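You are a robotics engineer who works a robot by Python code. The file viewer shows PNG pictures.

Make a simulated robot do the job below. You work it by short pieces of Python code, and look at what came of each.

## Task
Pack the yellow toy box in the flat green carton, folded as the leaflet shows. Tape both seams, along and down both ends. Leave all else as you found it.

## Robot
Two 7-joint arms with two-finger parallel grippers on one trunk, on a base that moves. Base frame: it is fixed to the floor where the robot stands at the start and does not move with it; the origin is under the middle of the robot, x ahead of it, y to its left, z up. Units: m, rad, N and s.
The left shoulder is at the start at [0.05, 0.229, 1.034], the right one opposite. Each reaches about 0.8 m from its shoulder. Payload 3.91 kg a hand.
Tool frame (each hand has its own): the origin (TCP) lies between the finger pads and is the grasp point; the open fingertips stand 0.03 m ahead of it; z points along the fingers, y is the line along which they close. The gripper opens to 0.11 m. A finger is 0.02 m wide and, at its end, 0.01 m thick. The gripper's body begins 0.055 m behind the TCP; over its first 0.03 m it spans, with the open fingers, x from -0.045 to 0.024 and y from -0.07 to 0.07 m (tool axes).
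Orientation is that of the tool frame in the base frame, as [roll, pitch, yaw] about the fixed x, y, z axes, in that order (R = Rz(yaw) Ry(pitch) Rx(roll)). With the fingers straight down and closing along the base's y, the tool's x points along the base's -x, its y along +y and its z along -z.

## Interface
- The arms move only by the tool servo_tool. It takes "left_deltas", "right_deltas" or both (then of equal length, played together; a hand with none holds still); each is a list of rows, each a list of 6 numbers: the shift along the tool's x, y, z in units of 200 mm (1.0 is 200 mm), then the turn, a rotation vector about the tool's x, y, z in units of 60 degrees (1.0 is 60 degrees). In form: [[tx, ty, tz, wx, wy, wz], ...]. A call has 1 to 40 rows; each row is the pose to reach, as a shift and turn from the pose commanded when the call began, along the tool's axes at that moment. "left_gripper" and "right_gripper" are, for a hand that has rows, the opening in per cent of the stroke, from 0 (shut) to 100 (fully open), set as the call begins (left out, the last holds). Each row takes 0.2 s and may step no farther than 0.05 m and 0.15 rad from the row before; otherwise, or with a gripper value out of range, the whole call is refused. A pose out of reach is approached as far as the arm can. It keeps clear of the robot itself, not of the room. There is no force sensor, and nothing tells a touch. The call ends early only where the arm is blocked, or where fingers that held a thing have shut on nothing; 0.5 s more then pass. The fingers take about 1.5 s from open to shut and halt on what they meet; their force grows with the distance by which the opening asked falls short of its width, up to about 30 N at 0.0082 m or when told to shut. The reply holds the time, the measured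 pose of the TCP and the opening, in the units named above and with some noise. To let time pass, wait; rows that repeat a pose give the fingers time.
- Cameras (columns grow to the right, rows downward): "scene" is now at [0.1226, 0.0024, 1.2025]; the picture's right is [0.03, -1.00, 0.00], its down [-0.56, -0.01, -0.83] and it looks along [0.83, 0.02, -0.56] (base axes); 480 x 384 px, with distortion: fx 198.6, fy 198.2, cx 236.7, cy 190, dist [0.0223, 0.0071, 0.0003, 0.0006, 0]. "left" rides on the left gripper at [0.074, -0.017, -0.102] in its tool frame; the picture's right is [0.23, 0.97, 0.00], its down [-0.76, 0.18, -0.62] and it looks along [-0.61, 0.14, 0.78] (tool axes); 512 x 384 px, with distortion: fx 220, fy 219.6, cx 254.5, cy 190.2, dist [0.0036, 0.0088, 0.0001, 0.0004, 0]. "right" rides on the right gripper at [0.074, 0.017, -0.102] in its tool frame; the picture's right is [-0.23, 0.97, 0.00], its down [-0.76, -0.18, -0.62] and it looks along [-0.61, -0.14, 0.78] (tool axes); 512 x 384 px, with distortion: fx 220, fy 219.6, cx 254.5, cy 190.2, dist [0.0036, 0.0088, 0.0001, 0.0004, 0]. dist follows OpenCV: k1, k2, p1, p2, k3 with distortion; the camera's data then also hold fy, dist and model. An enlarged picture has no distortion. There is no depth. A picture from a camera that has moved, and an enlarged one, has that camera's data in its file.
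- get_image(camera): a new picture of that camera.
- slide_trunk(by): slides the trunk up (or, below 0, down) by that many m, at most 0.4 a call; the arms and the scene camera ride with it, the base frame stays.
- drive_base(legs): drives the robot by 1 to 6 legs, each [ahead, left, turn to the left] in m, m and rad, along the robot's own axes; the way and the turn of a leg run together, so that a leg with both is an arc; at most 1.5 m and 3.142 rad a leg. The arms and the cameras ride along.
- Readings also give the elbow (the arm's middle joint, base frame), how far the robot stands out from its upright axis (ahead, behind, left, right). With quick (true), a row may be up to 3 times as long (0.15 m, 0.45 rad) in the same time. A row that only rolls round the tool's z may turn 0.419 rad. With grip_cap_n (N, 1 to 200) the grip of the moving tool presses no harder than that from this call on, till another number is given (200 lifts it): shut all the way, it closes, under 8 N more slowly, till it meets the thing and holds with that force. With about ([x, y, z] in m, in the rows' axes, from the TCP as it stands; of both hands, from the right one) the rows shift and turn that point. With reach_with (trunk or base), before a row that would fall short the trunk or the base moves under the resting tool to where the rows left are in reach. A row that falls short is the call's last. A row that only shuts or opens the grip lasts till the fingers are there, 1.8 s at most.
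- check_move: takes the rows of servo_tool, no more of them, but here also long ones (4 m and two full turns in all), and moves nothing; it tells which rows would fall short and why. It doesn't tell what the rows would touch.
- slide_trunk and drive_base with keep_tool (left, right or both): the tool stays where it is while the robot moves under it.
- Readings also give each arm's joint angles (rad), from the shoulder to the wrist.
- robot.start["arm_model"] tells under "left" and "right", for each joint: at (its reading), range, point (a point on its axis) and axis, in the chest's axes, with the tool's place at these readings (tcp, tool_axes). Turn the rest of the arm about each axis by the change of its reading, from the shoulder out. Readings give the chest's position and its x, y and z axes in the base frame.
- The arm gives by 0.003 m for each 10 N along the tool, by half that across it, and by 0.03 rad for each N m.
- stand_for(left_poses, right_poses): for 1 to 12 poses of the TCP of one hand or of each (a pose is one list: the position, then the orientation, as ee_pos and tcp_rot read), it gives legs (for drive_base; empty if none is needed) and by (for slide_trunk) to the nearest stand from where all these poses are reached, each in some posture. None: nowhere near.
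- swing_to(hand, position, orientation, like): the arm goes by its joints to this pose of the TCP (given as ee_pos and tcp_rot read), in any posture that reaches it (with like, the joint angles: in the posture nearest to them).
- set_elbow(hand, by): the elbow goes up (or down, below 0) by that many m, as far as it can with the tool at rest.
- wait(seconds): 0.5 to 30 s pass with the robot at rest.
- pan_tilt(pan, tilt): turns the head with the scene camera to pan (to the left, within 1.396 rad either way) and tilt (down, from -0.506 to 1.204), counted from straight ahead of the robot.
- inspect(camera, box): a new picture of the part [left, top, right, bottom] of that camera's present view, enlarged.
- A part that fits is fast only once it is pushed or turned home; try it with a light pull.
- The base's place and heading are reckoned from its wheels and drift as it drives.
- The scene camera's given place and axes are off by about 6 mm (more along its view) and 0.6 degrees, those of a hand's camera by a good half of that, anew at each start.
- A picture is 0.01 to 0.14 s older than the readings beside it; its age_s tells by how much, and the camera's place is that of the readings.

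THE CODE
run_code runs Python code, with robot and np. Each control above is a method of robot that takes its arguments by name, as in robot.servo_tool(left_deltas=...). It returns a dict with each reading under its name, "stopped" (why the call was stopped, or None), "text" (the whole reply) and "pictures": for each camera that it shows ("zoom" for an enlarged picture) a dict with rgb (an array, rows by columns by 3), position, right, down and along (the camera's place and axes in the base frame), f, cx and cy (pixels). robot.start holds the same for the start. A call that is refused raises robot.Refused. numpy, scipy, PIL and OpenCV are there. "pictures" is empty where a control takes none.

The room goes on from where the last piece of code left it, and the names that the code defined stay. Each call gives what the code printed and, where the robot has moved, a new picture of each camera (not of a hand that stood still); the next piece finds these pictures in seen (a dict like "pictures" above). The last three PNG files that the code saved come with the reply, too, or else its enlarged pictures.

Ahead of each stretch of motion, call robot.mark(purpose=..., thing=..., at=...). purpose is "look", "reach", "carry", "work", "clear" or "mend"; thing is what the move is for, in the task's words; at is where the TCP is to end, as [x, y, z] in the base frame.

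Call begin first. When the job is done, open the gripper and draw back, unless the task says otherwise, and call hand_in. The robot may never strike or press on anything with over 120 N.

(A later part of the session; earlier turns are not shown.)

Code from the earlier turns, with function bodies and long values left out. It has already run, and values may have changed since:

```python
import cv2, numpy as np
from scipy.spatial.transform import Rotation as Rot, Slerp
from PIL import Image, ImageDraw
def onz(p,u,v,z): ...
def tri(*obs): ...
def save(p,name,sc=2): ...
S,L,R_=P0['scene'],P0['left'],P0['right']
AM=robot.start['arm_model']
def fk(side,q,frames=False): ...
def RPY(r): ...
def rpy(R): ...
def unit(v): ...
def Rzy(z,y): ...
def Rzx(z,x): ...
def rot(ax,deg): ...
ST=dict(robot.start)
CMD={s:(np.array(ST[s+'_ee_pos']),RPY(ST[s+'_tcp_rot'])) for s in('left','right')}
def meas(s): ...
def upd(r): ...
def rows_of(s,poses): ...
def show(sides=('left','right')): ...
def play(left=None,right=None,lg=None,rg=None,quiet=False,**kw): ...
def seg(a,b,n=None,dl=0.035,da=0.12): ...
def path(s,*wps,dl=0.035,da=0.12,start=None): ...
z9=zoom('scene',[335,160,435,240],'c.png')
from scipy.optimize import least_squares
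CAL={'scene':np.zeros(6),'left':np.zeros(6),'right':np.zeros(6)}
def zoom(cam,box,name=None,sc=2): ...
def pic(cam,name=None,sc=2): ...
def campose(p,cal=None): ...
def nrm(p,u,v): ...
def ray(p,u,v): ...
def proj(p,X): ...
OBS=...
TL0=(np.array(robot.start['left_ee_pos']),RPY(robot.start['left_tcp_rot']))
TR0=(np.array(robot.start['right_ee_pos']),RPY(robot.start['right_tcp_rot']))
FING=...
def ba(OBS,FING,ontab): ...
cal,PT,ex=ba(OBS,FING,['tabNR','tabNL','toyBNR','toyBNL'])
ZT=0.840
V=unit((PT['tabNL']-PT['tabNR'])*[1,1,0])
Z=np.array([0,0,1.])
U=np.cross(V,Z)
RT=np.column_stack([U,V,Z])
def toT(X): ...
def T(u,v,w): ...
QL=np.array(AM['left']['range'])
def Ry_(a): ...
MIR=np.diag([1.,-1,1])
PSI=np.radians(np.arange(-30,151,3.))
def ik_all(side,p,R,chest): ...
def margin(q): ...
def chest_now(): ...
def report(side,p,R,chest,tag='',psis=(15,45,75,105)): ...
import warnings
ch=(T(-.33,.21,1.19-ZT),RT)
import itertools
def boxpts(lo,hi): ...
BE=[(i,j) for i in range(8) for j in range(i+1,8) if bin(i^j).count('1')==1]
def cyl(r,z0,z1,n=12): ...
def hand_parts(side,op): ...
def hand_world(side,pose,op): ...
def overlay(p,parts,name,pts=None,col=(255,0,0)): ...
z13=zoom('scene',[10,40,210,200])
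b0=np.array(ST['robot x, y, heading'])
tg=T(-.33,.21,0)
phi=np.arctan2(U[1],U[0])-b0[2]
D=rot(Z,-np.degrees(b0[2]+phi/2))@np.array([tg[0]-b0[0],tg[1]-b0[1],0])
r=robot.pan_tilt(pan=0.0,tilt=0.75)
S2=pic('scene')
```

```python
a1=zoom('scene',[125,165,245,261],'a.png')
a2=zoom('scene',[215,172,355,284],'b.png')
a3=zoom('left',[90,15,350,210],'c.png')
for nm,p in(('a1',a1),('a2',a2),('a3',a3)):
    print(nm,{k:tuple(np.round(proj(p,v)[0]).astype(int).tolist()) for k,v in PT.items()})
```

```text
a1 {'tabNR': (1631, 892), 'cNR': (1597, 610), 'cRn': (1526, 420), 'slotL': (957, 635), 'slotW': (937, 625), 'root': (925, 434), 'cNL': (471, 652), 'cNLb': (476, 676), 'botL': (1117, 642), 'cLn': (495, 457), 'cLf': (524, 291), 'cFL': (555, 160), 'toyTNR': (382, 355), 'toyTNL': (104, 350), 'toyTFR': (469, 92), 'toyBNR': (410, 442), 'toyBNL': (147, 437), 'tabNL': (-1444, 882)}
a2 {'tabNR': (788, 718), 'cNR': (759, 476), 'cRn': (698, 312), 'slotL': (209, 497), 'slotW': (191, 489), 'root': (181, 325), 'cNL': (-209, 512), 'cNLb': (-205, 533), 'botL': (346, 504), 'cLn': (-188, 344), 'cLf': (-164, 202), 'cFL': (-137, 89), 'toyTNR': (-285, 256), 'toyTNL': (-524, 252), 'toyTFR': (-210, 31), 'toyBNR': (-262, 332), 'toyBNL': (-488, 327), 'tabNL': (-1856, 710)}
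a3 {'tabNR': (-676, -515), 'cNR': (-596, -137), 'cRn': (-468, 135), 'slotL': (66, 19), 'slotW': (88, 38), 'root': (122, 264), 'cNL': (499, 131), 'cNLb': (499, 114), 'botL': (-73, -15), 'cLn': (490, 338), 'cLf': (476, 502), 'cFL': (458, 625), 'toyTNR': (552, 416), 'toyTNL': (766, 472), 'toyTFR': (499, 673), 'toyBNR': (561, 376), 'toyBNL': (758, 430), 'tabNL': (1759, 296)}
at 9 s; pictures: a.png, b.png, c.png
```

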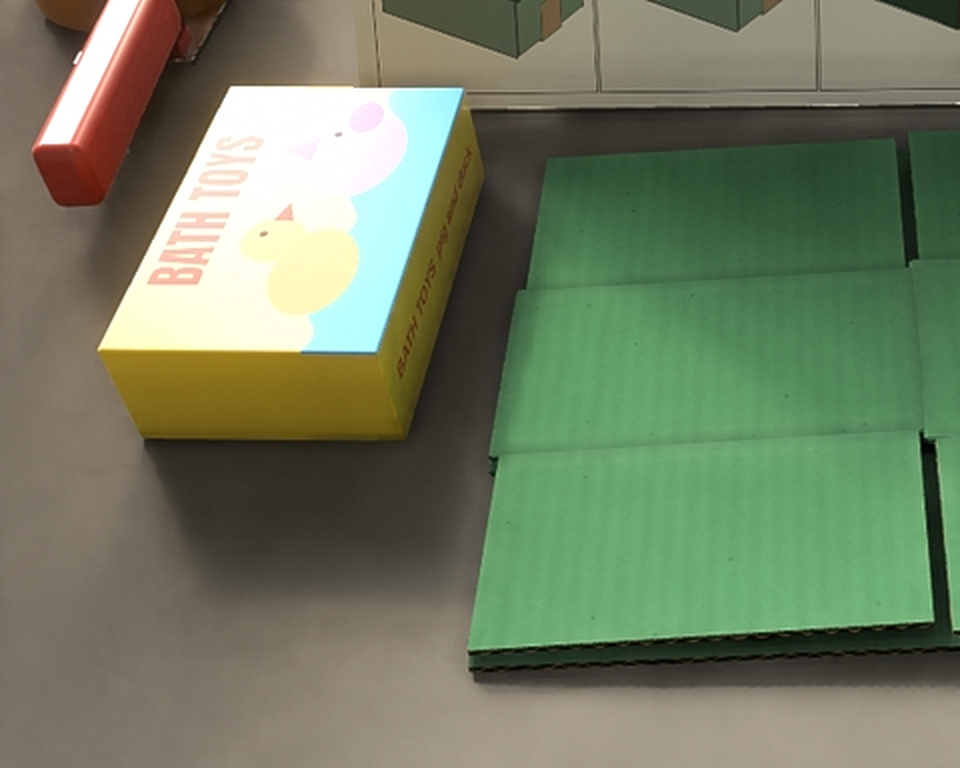

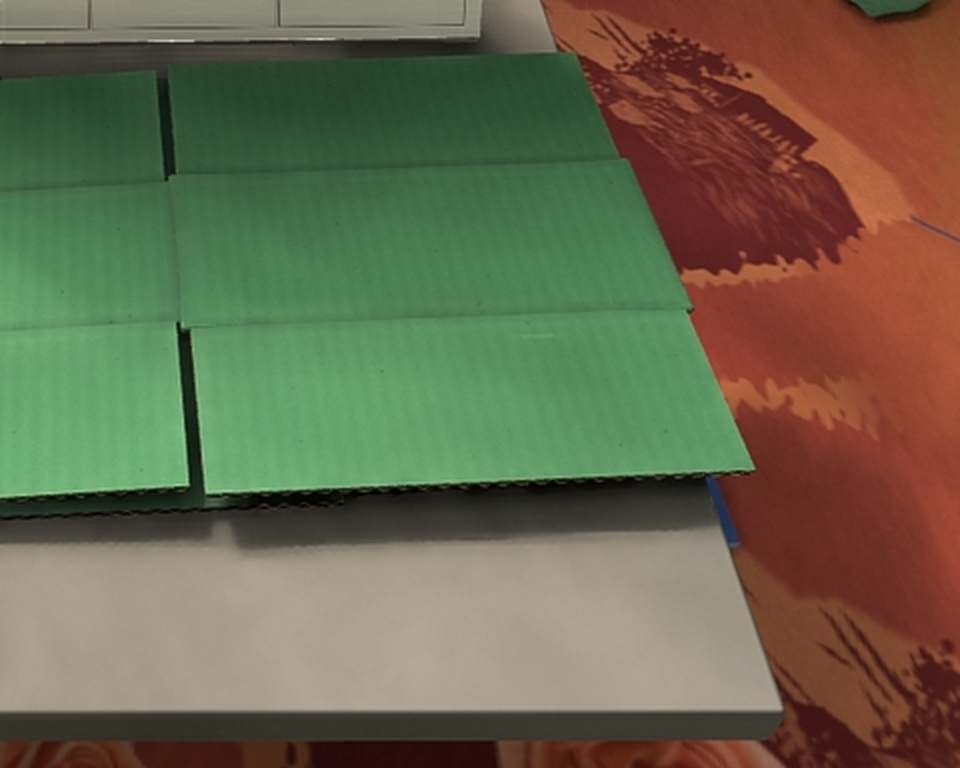

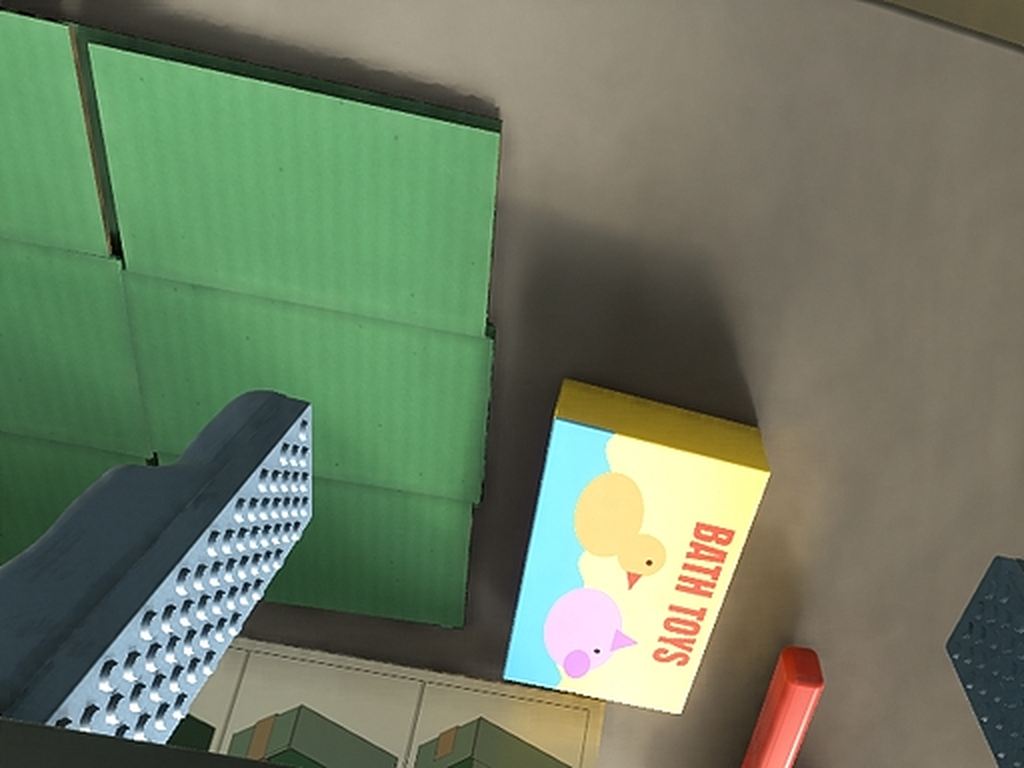

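```python
O2=dict(cLn=[(a1,490,457),(a3,490,339)],cLf=[(a1,517,291),(a3,480,502)],cNL=[(a1,468,651),(a3,499,133)],cFL=[(a1,548,159),(a3,463,628)],slotW=[(a1,933,622),(a3,88,43)],
 toyTNR=[(a1,377,353),(a3,554,417)],toyTNL=[(a1,98,350),(a3,770,472)],toyTFR=[(a1,463,88),(a3,503,679)],toyTFL=[(a1,230,87),(a3,681,714)],toyBNR=[(a1,405,440),(a3,564,379)])
P2={k:tri(*o)[0] for k,o in O2.items()}
for k,o in O2.items(): print(k,toT(P2[k]),tri(*o)[1])
for n,(u,v,w) in dict(cRn=(692,309,.013),cRf=(627,158,.013),tab=(782,710,0),tabf=(541,0,0),cNR=(754,470,.013),cFR=(577,54,.013)).items(): P2[n]=onz(a2,u,v,ZT+w);print(n,toT(P2[n]))
from scipy.interpolate import CubicSpline
def flow(s,*wps,dl=0.04,da=0.125,n=None,start=None,blend=0.12):
    """smooth, eased path through the way points (corners rounded)"""
    fine=[start or CMD[s]]+path(s,*wps,dl=dl/10,da=da/10,start=start);m=len(fine)
    P=np.array([f[0] for f in fine]);Q=Rot.from_matrix([f[1] for f in fine]).as_quat()
    for i in range(1,m):
        if Q[i]@Q[i-1]<0: Q[i]*=-1
    X=np.hstack([P,Q]);k=min(int(blend*80),m//2-1)
    if len(wps)>1 and k>0:
        Xp=np.vstack([2*X[0]-X[k:0:-1],X,2*X[-1]-X[-2:-k-2:-1]]);ker=np.hanning(2*k+3)[1:-1];ker/=ker.sum()
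        X=np.stack([np.convolve(Xp[:,j],ker,'valid') for j in range(7)],1)
    n=n or int(np.ceil((m-1)/10+1.2))
    sp=np.ones(n)
    if n>=3: sp[0]=.5;sp[-1]=.35
    t=np.cumsum(sp)/sp.sum()*(m-1);Y=np.stack([np.interp(t,np.arange(m),X[:,j]) for j in range(7)],1)
    return [(y[:3],Rot.from_quat(y[3:]).as_matrix()) for y in Y]
def both(lw,rw,**k):
    n=max(len(flow('left',*lw,**k)),len(flow('right',*rw,**k)))
    return dict(left=flow('left',*lw,n=n,**k),right=flow('right',*rw,n=n,**k))
def chk(left=None,right=None):
    a={}
    n=max(len(left or []),len(right or []));st=int(np.ceil(n/40))
    for s,t in(('left',left),('right',right)):
        if t: t=list(t)+[t[-1]]*(n-len(t));a[s+'_deltas']=[[float(x) for x in r] for r in rows_of(s,t[::-1][::st][::-1])]
    t=robot.check_move(**a)['text'];print(t);return t.count('every row is in reach')>=1 and 'short' not in t
Vc=rot(Z,2.75)@V;Uc=rot(Z,2.75)@U
Rs=Rzx(-Z,Vc)
tr=both([(T(.198,.385,.105),Rs)],[(T(.213,-.045,.075),Rs)])
if chk(**tr):
    robot.mark(purpose='reach',thing='flat green carton',at=T(.213,-.04,.01).tolist())
    play(**tr,lg=45,rg=45)
```

```text
cLn [0.155  0.3664 0.0081] [0.0008, 0.0008]
cLf [0.2382 0.3716 0.0079] [0.0, 0.0]
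cNL [0.0749 0.3589 0.0082] [0.0004, 0.0004]
cFL [0.3198 0.3721 0.0069] [0.0002, 0.0002]
slotW [0.0832 0.2061 0.0135] [0.0005, 0.0005]
toyTNR [0.1669 0.4016 0.0508] [0.0002, 0.0002]
toyTNL [0.1682 0.5006 0.0505] [0.0001, 0.0001]
toyTFR [0.3154 0.4008 0.0508] [0.0003, 0.0003]
toyTFL [0.3169 0.4999 0.0494] [0.0, 0.0]
toyBNR [0.1674 0.402  0.0014] [0.0002, 0.0002]
cRn [ 0.1709 -0.0123  0.013 ]
cRf [ 0.2638 -0.0077  0.013 ]
tab [0.003 0.001 0.   ]
tabf [0.4038 0.0022 0.    ]
cNR [ 0.0909 -0.0134  0.013 ]
cFR [ 0.3413 -0.0011  0.013 ]
every row is in reach
left p [ 0.6417 -0.048   0.9454] err mm [-0.8 -1.1  0.4] rot err [ 0.   0.3 -0.1] open 0.05 q [1.515, 0.555, -1.574, 1.431, 1.531, -1.536, -0.658] elb [0.406, 0.1418, 1.1473]
right p [ 0.7055 -0.4743  0.9153] err mm [ 0.1 -1.8  0.3] rot err [-0.   0.2  0. ] open 0.0499 q [1.487, 0.768, -1.621, 1.381, -1.607, 1.456, -0.991] elb [0.4708, -0.6601, 1.1439]
t 12.2 chest [0.1355, -0.2698, 1.1634] base [0.1349, -0.2663, 0.125] stopped None
at 12 s; pictures: scene, right, left
```

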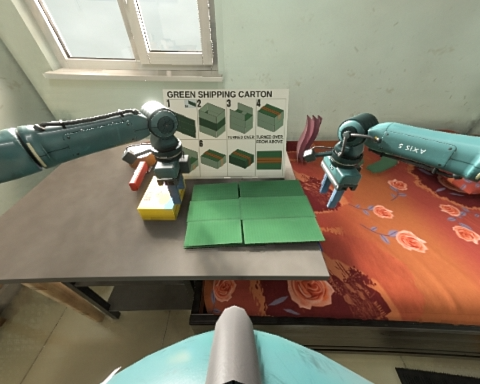

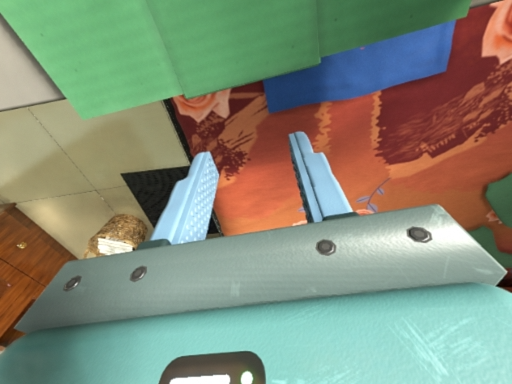

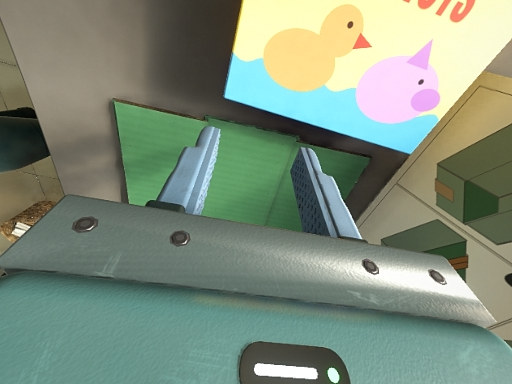

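```python
b1=zoom('left',[100,40,430,288],'a.png')
b2=zoom('right',[60,0,360,225],'b.png')
b3=zoom('left',[195,85,315,175],'c.png')
for nm,p in(('b1',b1),('b2',b2),('b3',b3)):
    print(nm,{k:tuple(np.round(proj(p,v)[0]).astype(int).tolist()) for k,v in P2.items()})
```

```text
b1 {'cLn': (337, 250), 'cLf': (607, 308), 'cNL': (48, 196), 'cFL': (837, 370), 'slotW': (102, 573), 'toyTNR': (382, 187), 'toyTNL': (538, -568), 'toyTFR': (958, 360), 'toyTFL': (1371, -138), 'toyBNR': (406, 131), 'cRn': (269, 829), 'cRf': (416, 845), 'tab': (-13, 758), 'tabf': (620, 845), 'cNR': (135, 812), 'cFR': (533, 856)}
b2 {'cLn': (2073, 4422), 'cLf': (1133, 3990), 'cNL': (3429, 5104), 'cFL': (436, 3763), 'slotW': (-3624, -4730), 'toyTNR': (1419, 2767), 'toyTNL': (1244, 2396), 'toyTFR': (568, 2626), 'toyTFL': (657, 2336), 'toyBNR': (1740, 3943), 'cRn': (425, 339), 'cRf': (889, 220), 'tab': (-264, 399), 'tabf': (1710, -28), 'cNR': (79, 414), 'cFR': (1356, 82)}
b3 {'cLn': (113, 307), 'cLf': (855, 466), 'cNL': (-681, 159), 'cFL': (1488, 636), 'slotW': (-535, 1196), 'toyTNR': (238, 132), 'toyTNL': (665, -1942), 'toyTFR': (1820, 609), 'toyTFL': (2957, -760), 'toyBNR': (303, -22), 'cRn': (-74, 1899), 'cRf': (330, 1943), 'tab': (-849, 1704), 'tabf': (892, 1944), 'cNR': (-441, 1853), 'cFR': (653, 1974)}
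at 12 s; pictures: a.png, b.png, c.png
```

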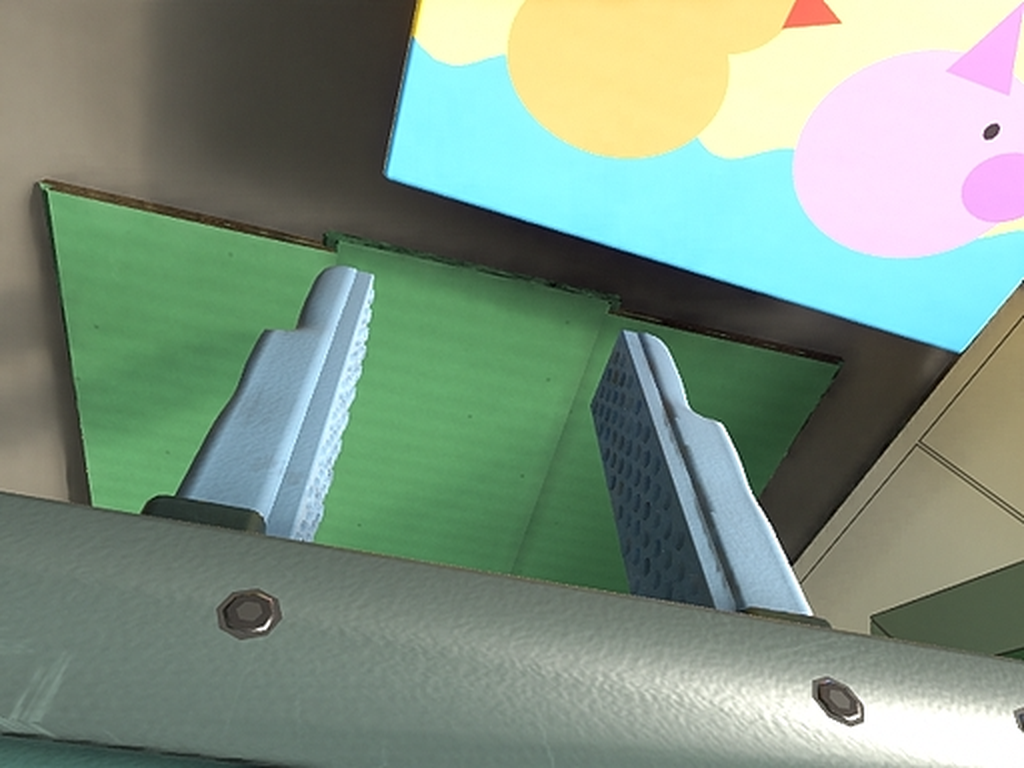

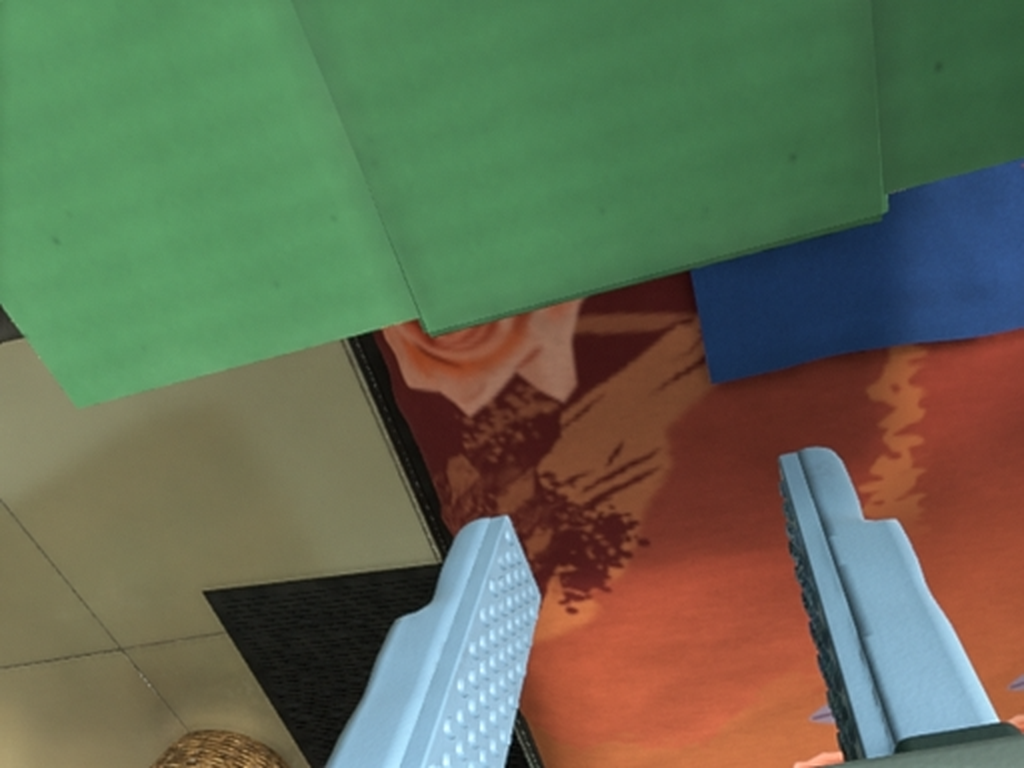

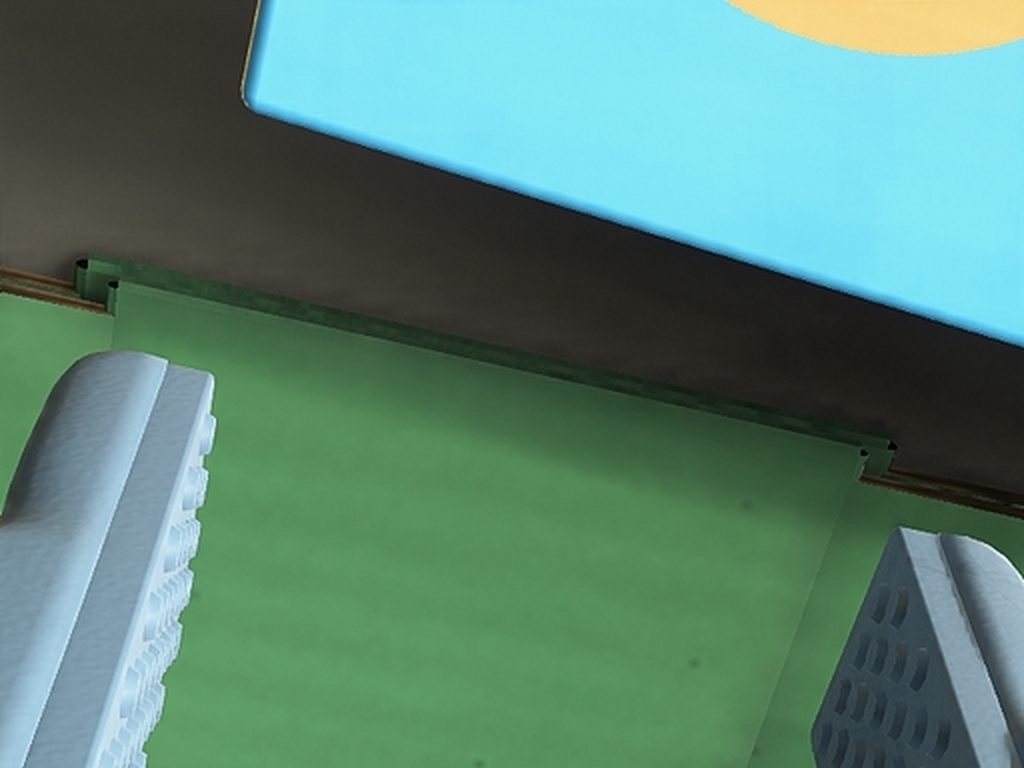

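```python
for p in (a1,a2,a3,b1,b2,b3,S2): p['st']=1
for k,o in O2.items(): OBS.setdefault(k,[]);OBS[k]+=o
OBS['cLn']+=[(b3,116,292)];OBS['cLf']+=[(b3,866,460)];OBS['cNL']+=[(b1,47,191)];OBS['cFL']+=[(b1,838,365)];OBS['toyTNR']+=[(b3,244,108)];OBS['toyTFR']+=[(b1,960,354)]
OBS['cRn']+=[(a2,692,309),(b2,427,334)];OBS['cRf']=[(a2,627,158),(b2,888,213),(z9,302,131)];OBS['cNR']+=[(a2,754,470),(b2,79,408)];OBS['tabNR']+=[(a2,783,711)]
TL2,TR2=meas('left'),meas('right')
FING+=[(b3,TL2,.05,1,-1,214,375),(b3,TL2,.05,1,1,900,528),(b3,TL2,.05,-1,1,811,728),(b2,TR2,.05,1,-1,507,516),(b2,TR2,.05,-1,-1,541,597),(b2,TR2,.05,1,1,780,456)]
def ba2(OBS,FING,ontab,sf=0.01):
    names=list(OBS);x0=np.concatenate([np.zeros(18),[.01,0,.03,.838],np.zeros(6)]+[tri(*OBS[k])[0] for k in names]);ci={'scene':0,'left':1,'right':2}
    NN={(id(p),u,v):nrm(p,u,v) for k in names for p,u,v in OBS[k]};NN.update({(id(f[0]),f[5],f[6]):nrm(f[0],f[5],f[6]) for f in FING})
    def res(x):
        cal={'scene':x[:6],'left':x[6:12],'right':x[12:18]};w,e,zt,ztab=x[18:22];r=[];cp={}
        r+=list(x[:6]/[.004,.004,.007,.008,.008,.008])+list(x[6:18]/([.0025,.0025,.004,.005,.005,.005]*2))+[(w-.01)/.002,e/.001,(zt-.03)/.001]+list(x[22:25]/.01)+list(x[25:28]/sf)
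        Rd=rot(Z,np.degrees(x[24]))
        def rp(p,X,u,v,s):
            if id(p) not in cp: cp[id(p)]=campose(p,cal)
            o,M=cp[id(p)];c=(X-o)@M;return list((c[:2]/c[2]*(1+x[25+ci[p['cam']]])-NN[id(p),u,v])/s)
        for i,k in enumerate(names):
            X=x[28+3*i:31+3*i]
            for p,u,v in OBS[k]: r+=rp(p,X if p.get('st') else Rd@X+[x[22],x[23],0],u,v,.0015+.6/p['f'])
            if k in ontab: r.append((X[2]-ztab)/.0007)
        for p,T_,op,sx,sy,u,v in FING: r+=rp(p,T_[0]+T_[1]@[sx*w,sy*(op/2+e),zt],u,v,.003 if p['cam']=='scene' else .004)
        return np.array(r)
    s=least_squares(res,x0,loss='soft_l1',x_scale=.003,max_nfev=25);x=s.x
    print('rms',np.sqrt(np.mean(s.fun**2)),'max',np.abs(s.fun).max());print(x[:18].reshape(3,6),x[18:28])
    return {'scene':x[:6],'left':x[6:12],'right':x[12:18]},{k:x[28+3*i:31+3*i] for i,k in enumerate(names)},x[18:28]
for sf in(.01,1e-5):
    cal,PT,ex=ba2(OBS,FING,['tabNR','tabNL','toyBNR','toyBNL'],sf)
    for k in('cLn','cLf','cRn','cRf','toyTNR','toyTNL','toyTFR','tabNR','slotW','slotL','cNL','cNR'): print(k,toT(PT[k]))
```

```text
rms 0.44473333760527184 max 1.7736567944990813
[[ 0.0019 -0.002   0.0092 -0.0004  0.0057  0.0034]
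 [-0.0032  0.0034  0.0071 -0.0021  0.0004 -0.0055]
 [ 0.0024 -0.0013  0.0059  0.0037 -0.0004  0.0018]] [ 0.0096  0.0006  0.0298  0.8396  0.0007  0.0023 -0.0062  0.0024 -0.0027
  0.0038]
cLn [0.1555 0.3673 0.0058]
cLf [0.2399 0.3717 0.0055]
cRn [ 0.1719 -0.0117  0.0123]
cRf [ 0.264  -0.0067  0.0126]
toyTNR [0.1675 0.4026 0.0486]
toyTNL [0.1688 0.5013 0.0488]
toyTFR [0.316  0.4016 0.0491]
tabNR [ 0.0033  0.0011 -0.0005]
slotW [0.0834 0.2066 0.0121]
slotL [0.0797 0.2003 0.0126]
cNL [0.075  0.3598 0.0065]
cNR [ 0.0918 -0.0127  0.0121]
rms 0.45044425923653675 max 1.6654871204796233
[[ 0.002  -0.0019  0.0101 -0.0001  0.0054  0.0035]
 [-0.0031  0.0035  0.0065 -0.0016  0.0002 -0.0054]
 [ 0.0025 -0.0015  0.0067  0.0028 -0.001   0.0017]] [ 0.0095  0.0006  0.0298  0.8396  0.0007  0.0023 -0.0063  0.     -0.
  0.    ]
cLn [0.1555 0.3673 0.0058]
cLf [0.2398 0.3718 0.0057]
cRn [ 0.1719 -0.0119  0.0123]
cRf [ 0.2638 -0.0068  0.0128]
toyTNR [0.1675 0.4027 0.0486]
toyTNL [0.1687 0.5014 0.0489]
toyTFR [0.3158 0.4017 0.0494]
tabNR [ 0.0033  0.0011 -0.0005]
slotW [0.0834 0.2066 0.0121]
slotL [0.0796 0.2003 0.0127]
cNL [0.075  0.3599 0.0065]
cNR [ 0.0918 -0.0128  0.0121]
at 12 s; pictures: none, as the robot has not moved
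```

```python
CAL.update(cal);ZT=0.8395;O=PT['tabNR'].copy();O[2]=ZT;V=unit((PT['tabNL']-PT['tabNR'])*[1,1,0]);U=np.cross(V,Z);RT=np.column_stack([U,V,Z])
A0=(PT['cLn']+PT['cLf'])/2;C0=(PT['cRn']+PT['cRf'])/2;Vc=unit((A0-C0)*[1,1,0]);Uc=np.cross(Vc,Z);A0[2]=ZT;A0=A0+.0008*Vc
LL,WW,TH=.2205,.160,.003
Rs=Rzx(-Z,Vc)
def open_poses(th,sh,sq=0.0015):
    t=np.radians(th);A=A0-Vc*sh
    g=np.interp(th,[35,90],[0,24]);Rl=rot(Uc,-g)@Rs
    pl=A+Z*(.0005+.019*np.sin(np.radians(g)))-Rl@[-.0095,0,.03]
    k=np.interp(th,[10,80],[0,20]);Rr=rot(Uc,-k)@Rs
    m=np.interp(th,[3,25,90],[-sq,-sq*.3,.002])
    C=A-Vc*(LL+WW*np.cos(t)+2*TH*np.sin(t)+m)+Z*(WW*np.sin(t)+TH)
    return (pl,Rl),(C-Rr@[.0095,0,0],Rr)
l0,r0=open_poses(2.3,.010,0)
l0=(l0[0]+Vc*.0165,l0[1])
robot.mark(purpose='reach',thing='flat green carton',at=r0[0].tolist())
play(**both([l0],[r0],dl=.025))
robot.mark(purpose='work',thing='flat green carton',at=open_poses(90,.04)[1][0].tolist())
l1_,r1_=open_poses(2.3,.010,.002)
tl=seg(CMD['left'],l1_,n=3);trr=seg(CMD['right'],r1_,n=3)
for th in(5,9,14,20,25):
    a,b=open_poses(th,.010,.002);tl.append(a);trr.append(b)
play(left=tl,right=trr)
c1=zoom('scene',[150,140,350,300],'a.png')
```

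```text
left p [ 0.6401 -0.0448  0.8699] err mm [-1.1  0.9 -0.1] rot err [ 0.   0.2 -0.2] open 0.05 q [1.384, 0.538, -1.609, 1.386, 1.438, -1.414, -0.672] elb [0.4083, 0.1367, 1.112]
right p [ 0.7108 -0.4562  0.8502] err mm [ 1.2 -0.1  1.3] rot err [ 0.1  0.2 -0.2] open 0.0499 q [1.375, 0.682, -1.648, 1.278, -1.658, 1.339, -0.998] elb [0.4797, -0.638, 1.1128]
t 13.7 chest [0.1354, -0.2698, 1.1634] base [0.1349, -0.2662, 0.125] stopped None
left p [ 0.6414 -0.0597  0.8704] err mm [-2.5  2.3  0.4] rot err [ 0.6  0.2 -0. ] open 0.05 q [1.382, 0.503, -1.607, 1.374, 1.428, -1.422, -0.644] elb [0.4173, 0.1286, 1.1101]
right p [ 0.7074 -0.4474  0.9121] err mm [-0.  -4.3  1.3] rot err [-0.2 -0.1 -0. ] open 0.0499 q [1.491, 0.675, -1.639, 1.361, -1.669, 1.489, -0.913] elb [0.4866, -0.6375, 1.1398]
t 15.7 chest [0.1352, -0.2699, 1.1634] base [0.1349, -0.2662, 0.125] stopped None
at 16 s; pictures: scene, right, left, a.png
```

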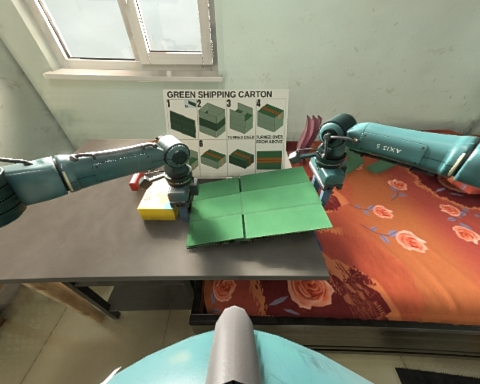

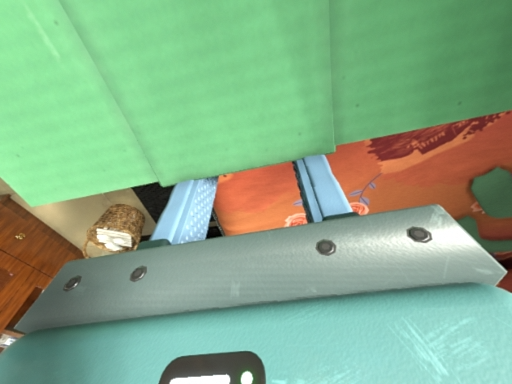

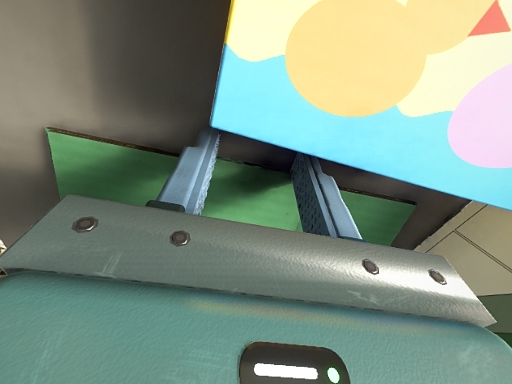

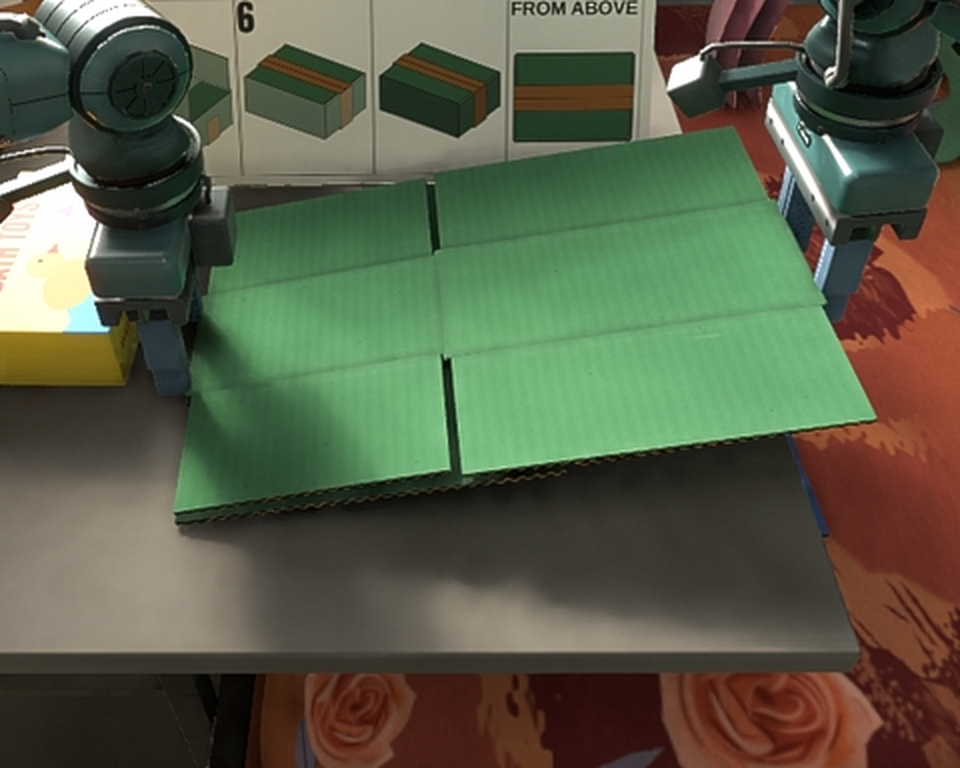

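```python
c2=zoom('scene',[180,205,280,285],'a.png')
c3=zoom('scene',[275,175,345,231],'b.png')
c4=zoom('right',[130,110,350,275],'c.png')
```

```text
at 16 s; pictures: a.png, b.png, c.png
```

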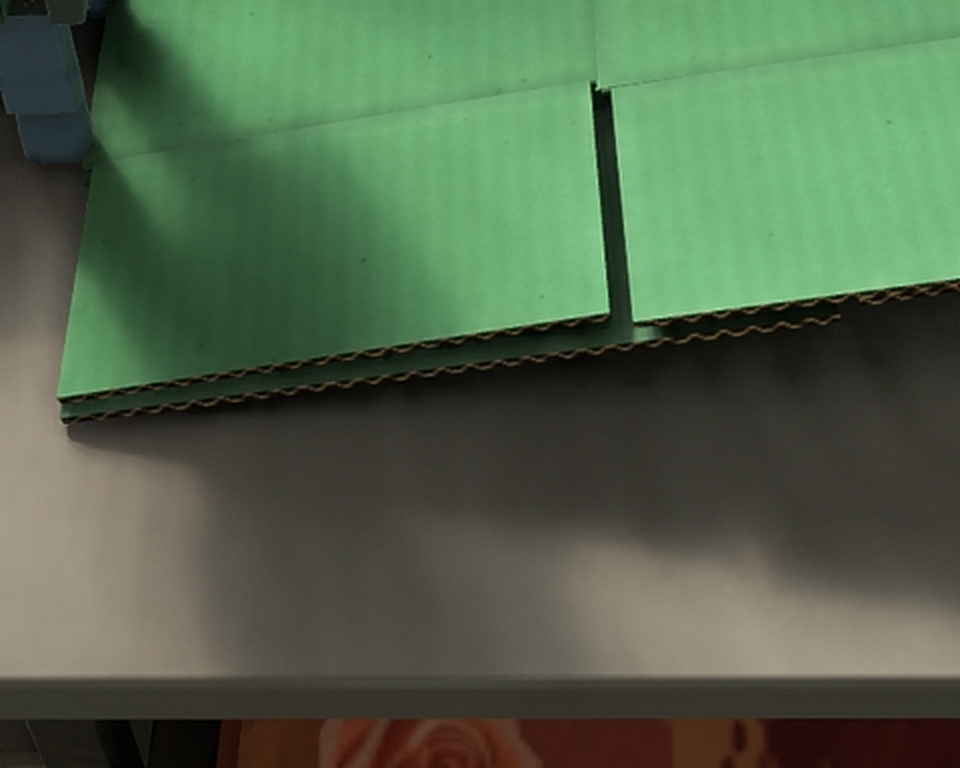

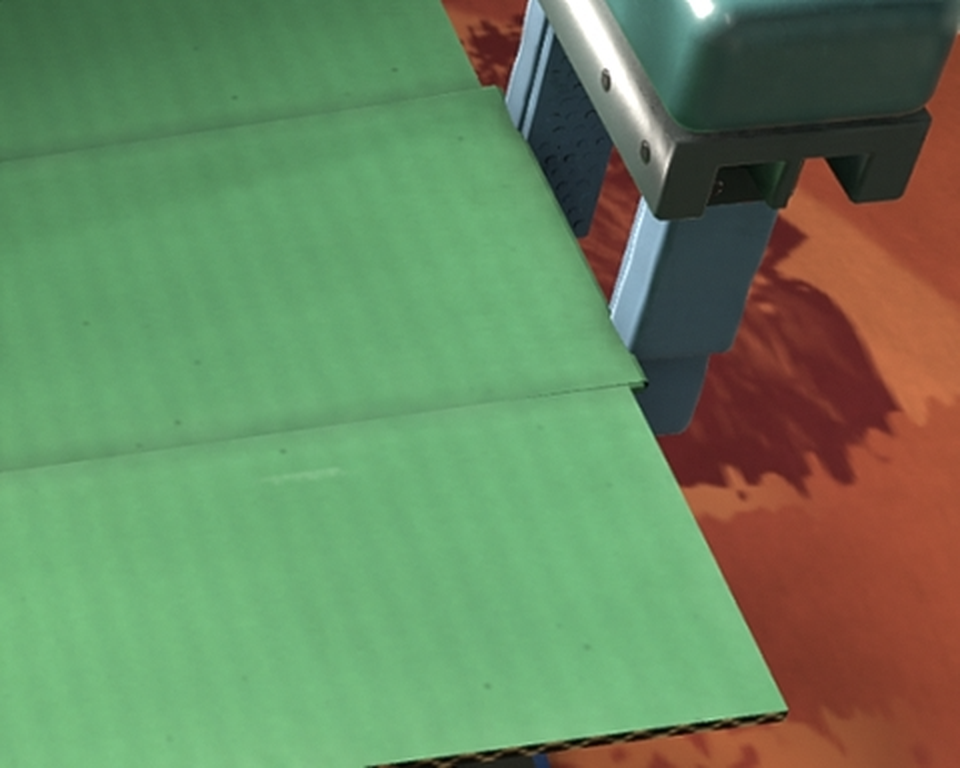

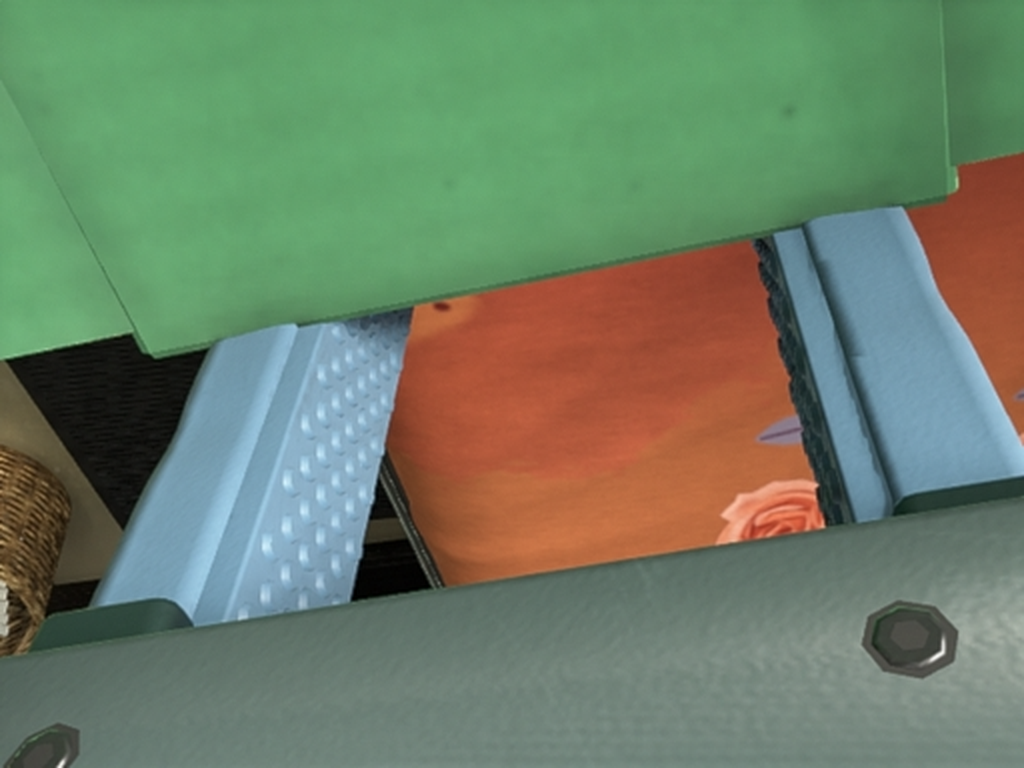

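```python
def diag_poses(inc,g,k,d,sh=.010):
    A=A0-Vc*sh+Z*(.0005+.019*np.sin(np.radians(g)));Rl=rot(Uc,-g)@Rs;Rr=rot(Uc,-k)@Rs
    C=A+Z*.0025+d*(-Vc*np.cos(np.radians(inc))+Z*np.sin(np.radians(inc)))
    return (A-Rl@[-.0095,0,.03],Rl),(C-Rr@[.0095,0,0],Rr)
def AC(f):
    a=f('left');b=f('right');d=(b[0]+b[1]@[.0095,0,0])-(a[0]+a[1]@[-.0095,0,.0275]);return np.hypot(d@Vc,d[2]),np.degrees(np.arctan2(d[2],-d@Vc))
print(AC(lambda s:CMD[s]),AC(meas))
a,b=diag_poses(6.5,10.5,14,.3705)
play(left=seg(CMD['left'],a,n=5),right=seg(CMD['right'],b,n=5))
print(AC(lambda s:CMD[s]),AC(meas))
c1=zoom('scene',[150,140,350,300],'a.png')
c2=zoom('scene',[180,205,280,285],'b.png')
```

```text
(np.float64(0.37361492731915324), np.float64(10.427173486719434)) (np.float64(0.3808010114321318), np.float64(10.371160557153244))
left p [ 0.6414 -0.0533  0.8721] err mm [-1.6  3.4  0.9] rot err [ 0.8  0.1 -0.1] open 0.05 q [1.328, 0.597, -1.525, 1.403, 1.503, -1.319, -0.74] elb [0.3939, 0.156, 1.0965]
right p [ 0.7089 -0.4495  0.8909] err mm [ 1.4 -6.   0.7] rot err [-0.3  0.1 -0.2] open 0.0499 q [1.487, 0.599, -1.719, 1.339, -1.78, 1.532, -0.84] elb [0.4967, -0.6149, 1.1377]
t 17.2 chest [0.1352, -0.27, 1.1634] base [0.135, -0.2662, 0.125] stopped None
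(np.float64(0.37095739935304084), np.float64(6.498458475952757)) (np.float64(0.38100194058868836), np.float64(6.320731069250128))
at 17 s; pictures: scene, right, left, a.png, b.png
```

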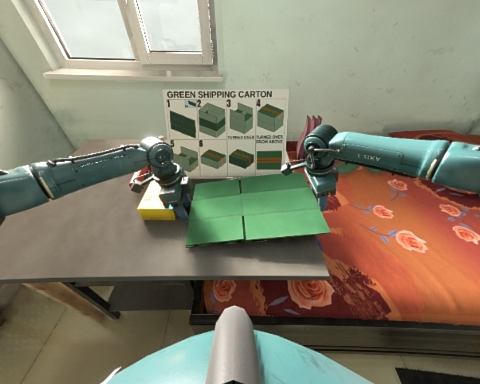

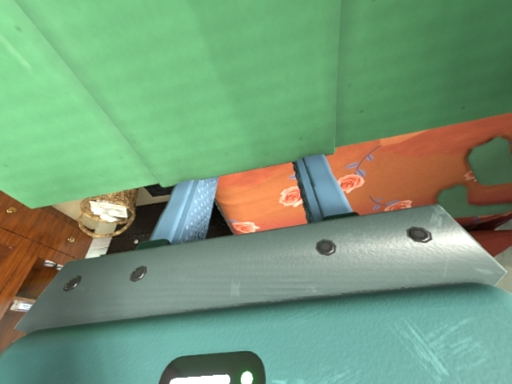

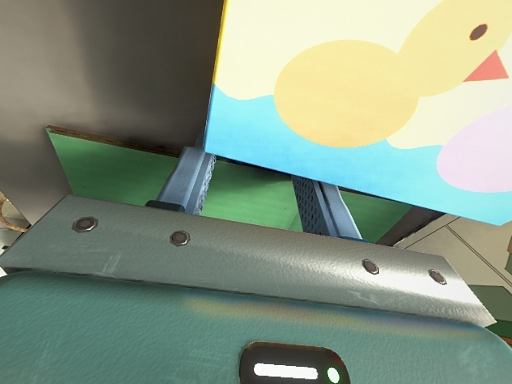

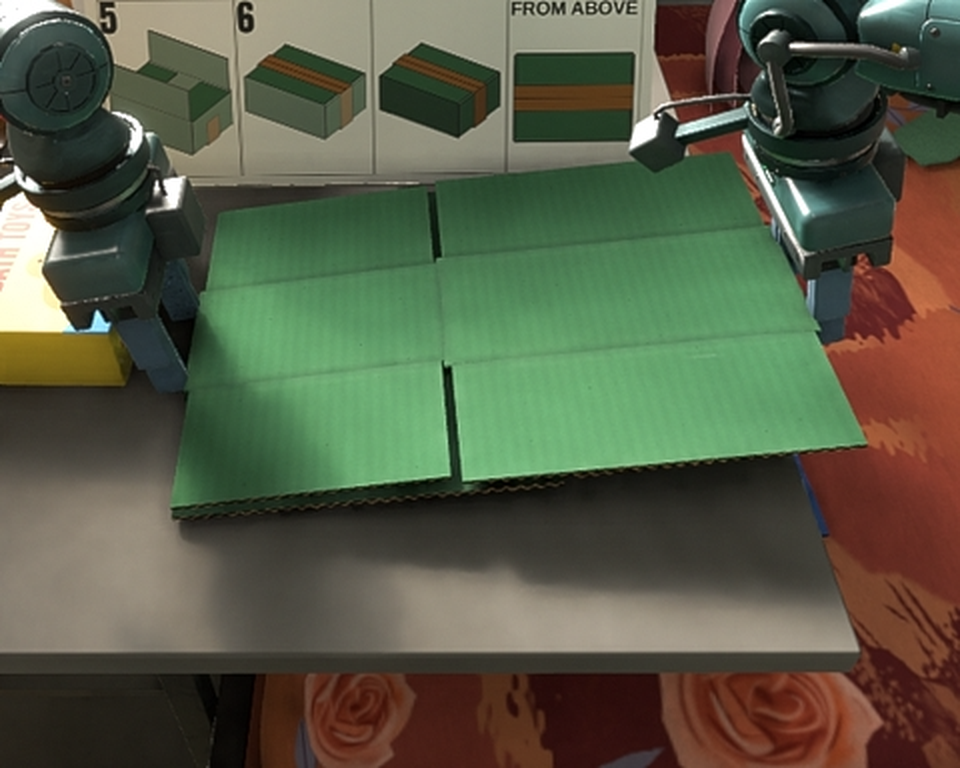

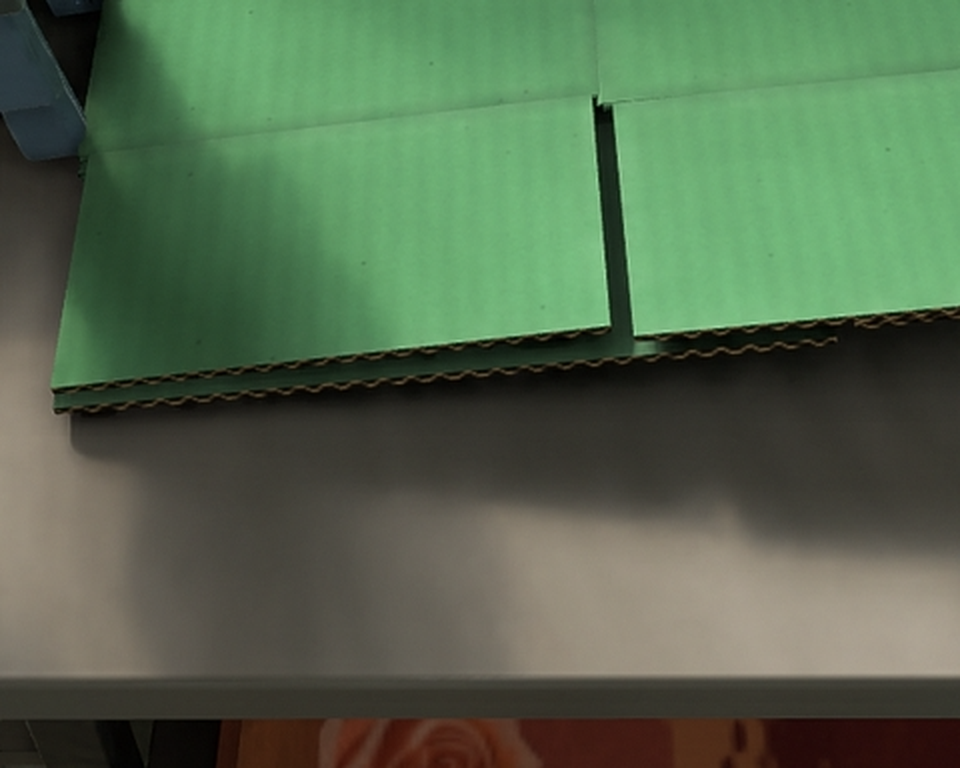

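```python
A0=A0-Uc*.015
a,b=diag_poses(1.3,0,0,.375,sh=.068)
robot.mark(purpose='mend',thing='flat green carton',at=b[0].tolist())
play(left=flow('left',a,n=6),right=flow('right',b,n=6))
A1=A0-Vc*.068   # left fold, middle of the wall
la=(a[0]+Vc*.010+Z*.002,a[1]);lb=(a[0]+Vc*.004+Z*.045,a[1]);lc=(A1-Vc*.19+Uc*.004+Z*.060,a[1])
ra=(b[0]-Vc*.012,b[1]);rb=(b[0]-Vc*.035+Z*.03-Uc*.02,b[1]);rc=(b[0]-Vc*.04+Z*.12-Uc*.10,b[1])
tr=dict(left=seg(a,la,n=2)+flow('left',lb,lc,start=la,n=8,blend=.06),right=seg(b,ra,n=2)+flow('right',rb,rc,start=ra,n=8))
robot.mark(purpose='reach',thing='flat green carton',at=lc[0].tolist())
if chk(**tr): play(**tr)
c1=zoom('scene',[190,160,390,320],'a.png')
```

```text
left p [ 0.6377 -0.1197  0.8706] err mm [-0.9  1.9  0.6] rot err [ 0.4 -0.  -0.1] open 0.0499 q [1.389, 0.375, -1.625, 1.361, 1.424, -1.424, -0.531] elb [0.4299, 0.095, 1.1092]
right p [ 0.7042 -0.514   0.8519] err mm [ 0.8 -3.8  0.9] rot err [-0.2  0.2 -0.3] open 0.0499 q [1.37, 0.813, -1.642, 1.323, -1.655, 1.33, -1.082] elb [0.4606, -0.6718, 1.1123]
t 18.9 chest [0.1355, -0.2699, 1.1633] base [0.1349, -0.2662, 0.125] stopped None
every row is in reach
left p [ 0.673  -0.3194  0.899 ] err mm [-2.4 -1.6 -0.5] rot err [-0.   0.  -0.2] open 0.0499 q [1.419, -0.318, -1.567, 0.614, 1.449, -1.484, -0.595] elb [0.457, -0.1187, 1.1163]
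right p [ 0.6125 -0.5669  0.9716] err mm [ 1.2 -0.8  0.6] rot err [ 0.1 -0.  -0.3] open 0.0499 q [1.583, 1.204, -1.587, 1.817, -1.567, 1.566, -0.993] elb [0.3776, -0.7539, 1.164]
t 21.3 chest [0.1355, -0.2698, 1.1632] base [0.135, -0.2662, 0.125] stopped None
at 21 s; pictures: scene, right, left, a.png
```

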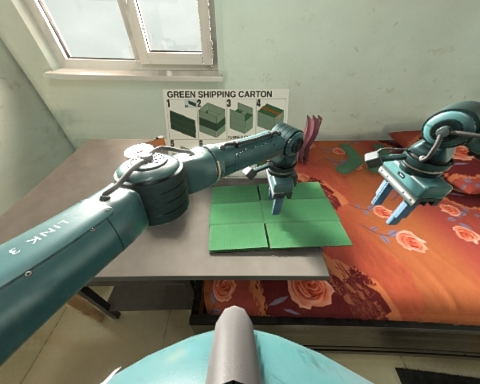

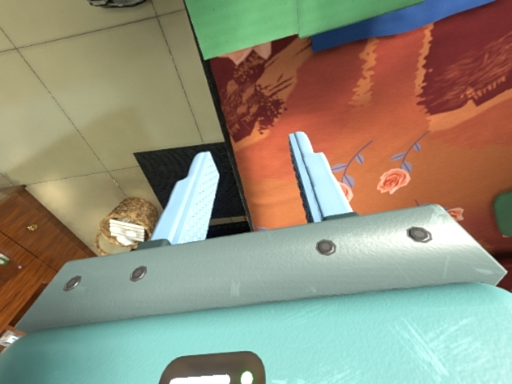

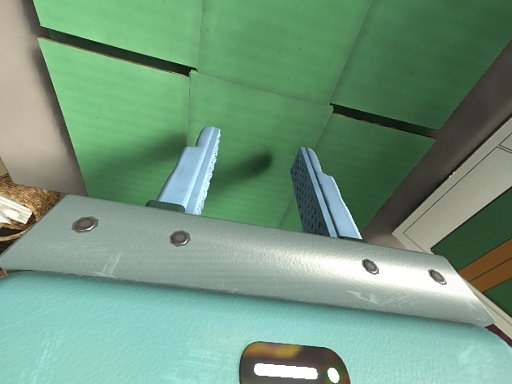

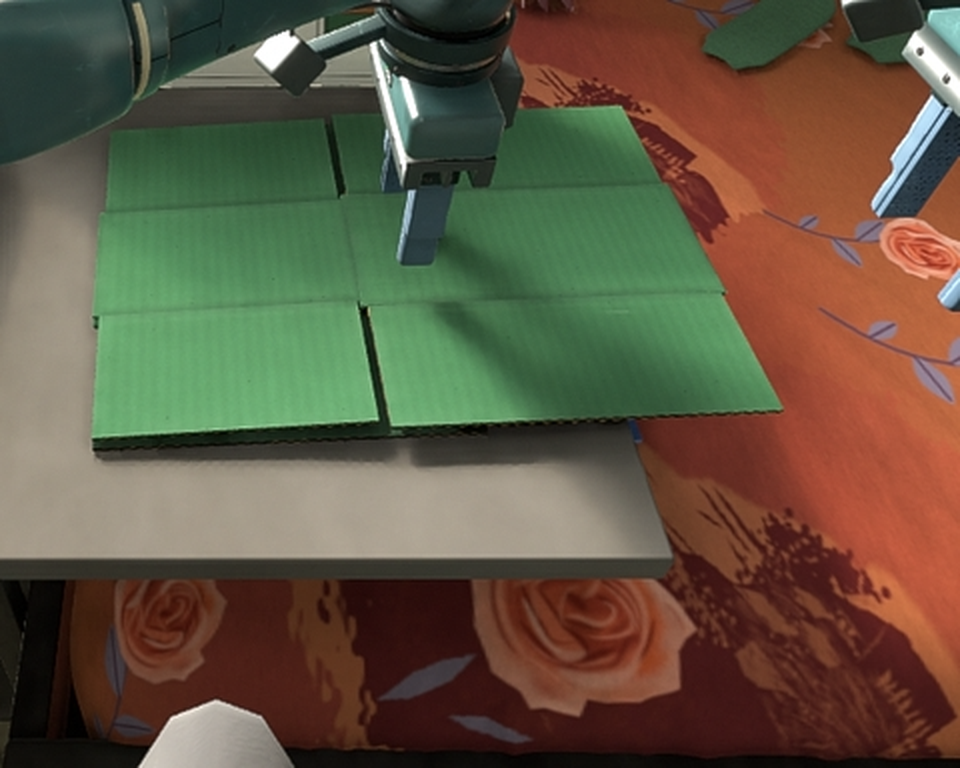

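```python
d1=zoom('scene',[200,205,290,277],'a.png')
d2=zoom('scene',[270,200,360,272],'b.png')
d3=zoom('left',[20,10,360,265],'c.png')
for yaw in(0,20):
  for al in(30,40):
    Rh=rot(Vc,al)@rot(Z,yaw)@Rzx(Uc,-Vc)
    E=A1-Uc*.126-Vc*.335+Z*.008
    report('right',E-Rh@[0,-.012,.03]-Rh[:,2]*.02,Rh,chest_now(),'hook %d %d'%(yaw,al))
print(Rh)
```

```text
hook 0 30 right br 0 .+++++++++++++++++++++++++++++++++++++++++++++............... [ 2.4  0.1 -0.8 -1.4] | [ 2.4 -0.2 -0.8 -0.6] | [ 2.4 -0.5 -1.  -0. ] | [ 2.4 -0.5 -1.2  0.5]
hook 0 30 right br 1 .+++++++.....................++++.......++++++............... [ 2.4 -3.   0.8  1.8] | [2.4 2.9 0.8 2.5] | [2.4 2.7 1.  3.1] | [ 2.4  2.6  1.2 -2.7]
hook 0 40 right br 0 ..+++++++++++++++++++++++++++++++++++++++++++................ [ 2.5  0.2 -1.1 -1.4] | [ 2.5  0.1 -1.  -0.8] | [ 2.5 -0.1 -1.  -0.3] | [ 2.5 -0.2 -1.1  0.3]
hook 0 40 right br 1 ............................................................. [ 2.5 -2.9  1.1  1.7] | [ 2.5 -3.1  1.   2.3] | [2.5 3.1 1.  2.9] | [ 2.5  3.   1.1 -2.8]
hook 20 30 right br 0 +++++++++++++++++++++++++++++++++++++++++....++++++.......... [ 2.3  1.  -0.8 -2. ] | [ 2.3  0.7 -0.4 -1.4] | [ 2.3 -0.6 -0.3  0.2] | [ 2.3 -1.  -0.7  0.9]
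hook 20 30 right br 1 +++++++++++++++++++++++++++++......++++++....++++++.......... [ 2.3 -2.1  0.8  1.2] | [ 2.3 -2.4  0.4  1.8] | [ 2.3  2.6  0.3 -2.9] | [ 2.3  2.1  0.7 -2.2]
hook 20 40 right br 0 +++++++++++++++++++++++++++++++++++++++++++++++++++++++++++++ [ 2.3  0.9 -1.1 -1.8] | [ 2.3  0.9 -0.7 -1.4] | [ 2.3  0.3 -0.4 -0.6] | [ 2.3 -0.6 -0.5  0.7]
hook 20 40 right br 1 ++++++++++++++++++++++++++++++++++++......+++++++++++++++++++ [ 2.3 -2.2  1.1  1.4] | [ 2.3 -2.3  0.7  1.8] | [ 2.3 -2.8  0.4  2.6] | [ 2.3  2.5  0.5 -2.4]
[[ 0.4129 -0.634   0.6539]
 [-0.8839 -0.1056  0.4557]
 [-0.2198 -0.766  -0.604 ]]
at 21 s; pictures: a.png, b.png, c.png
```

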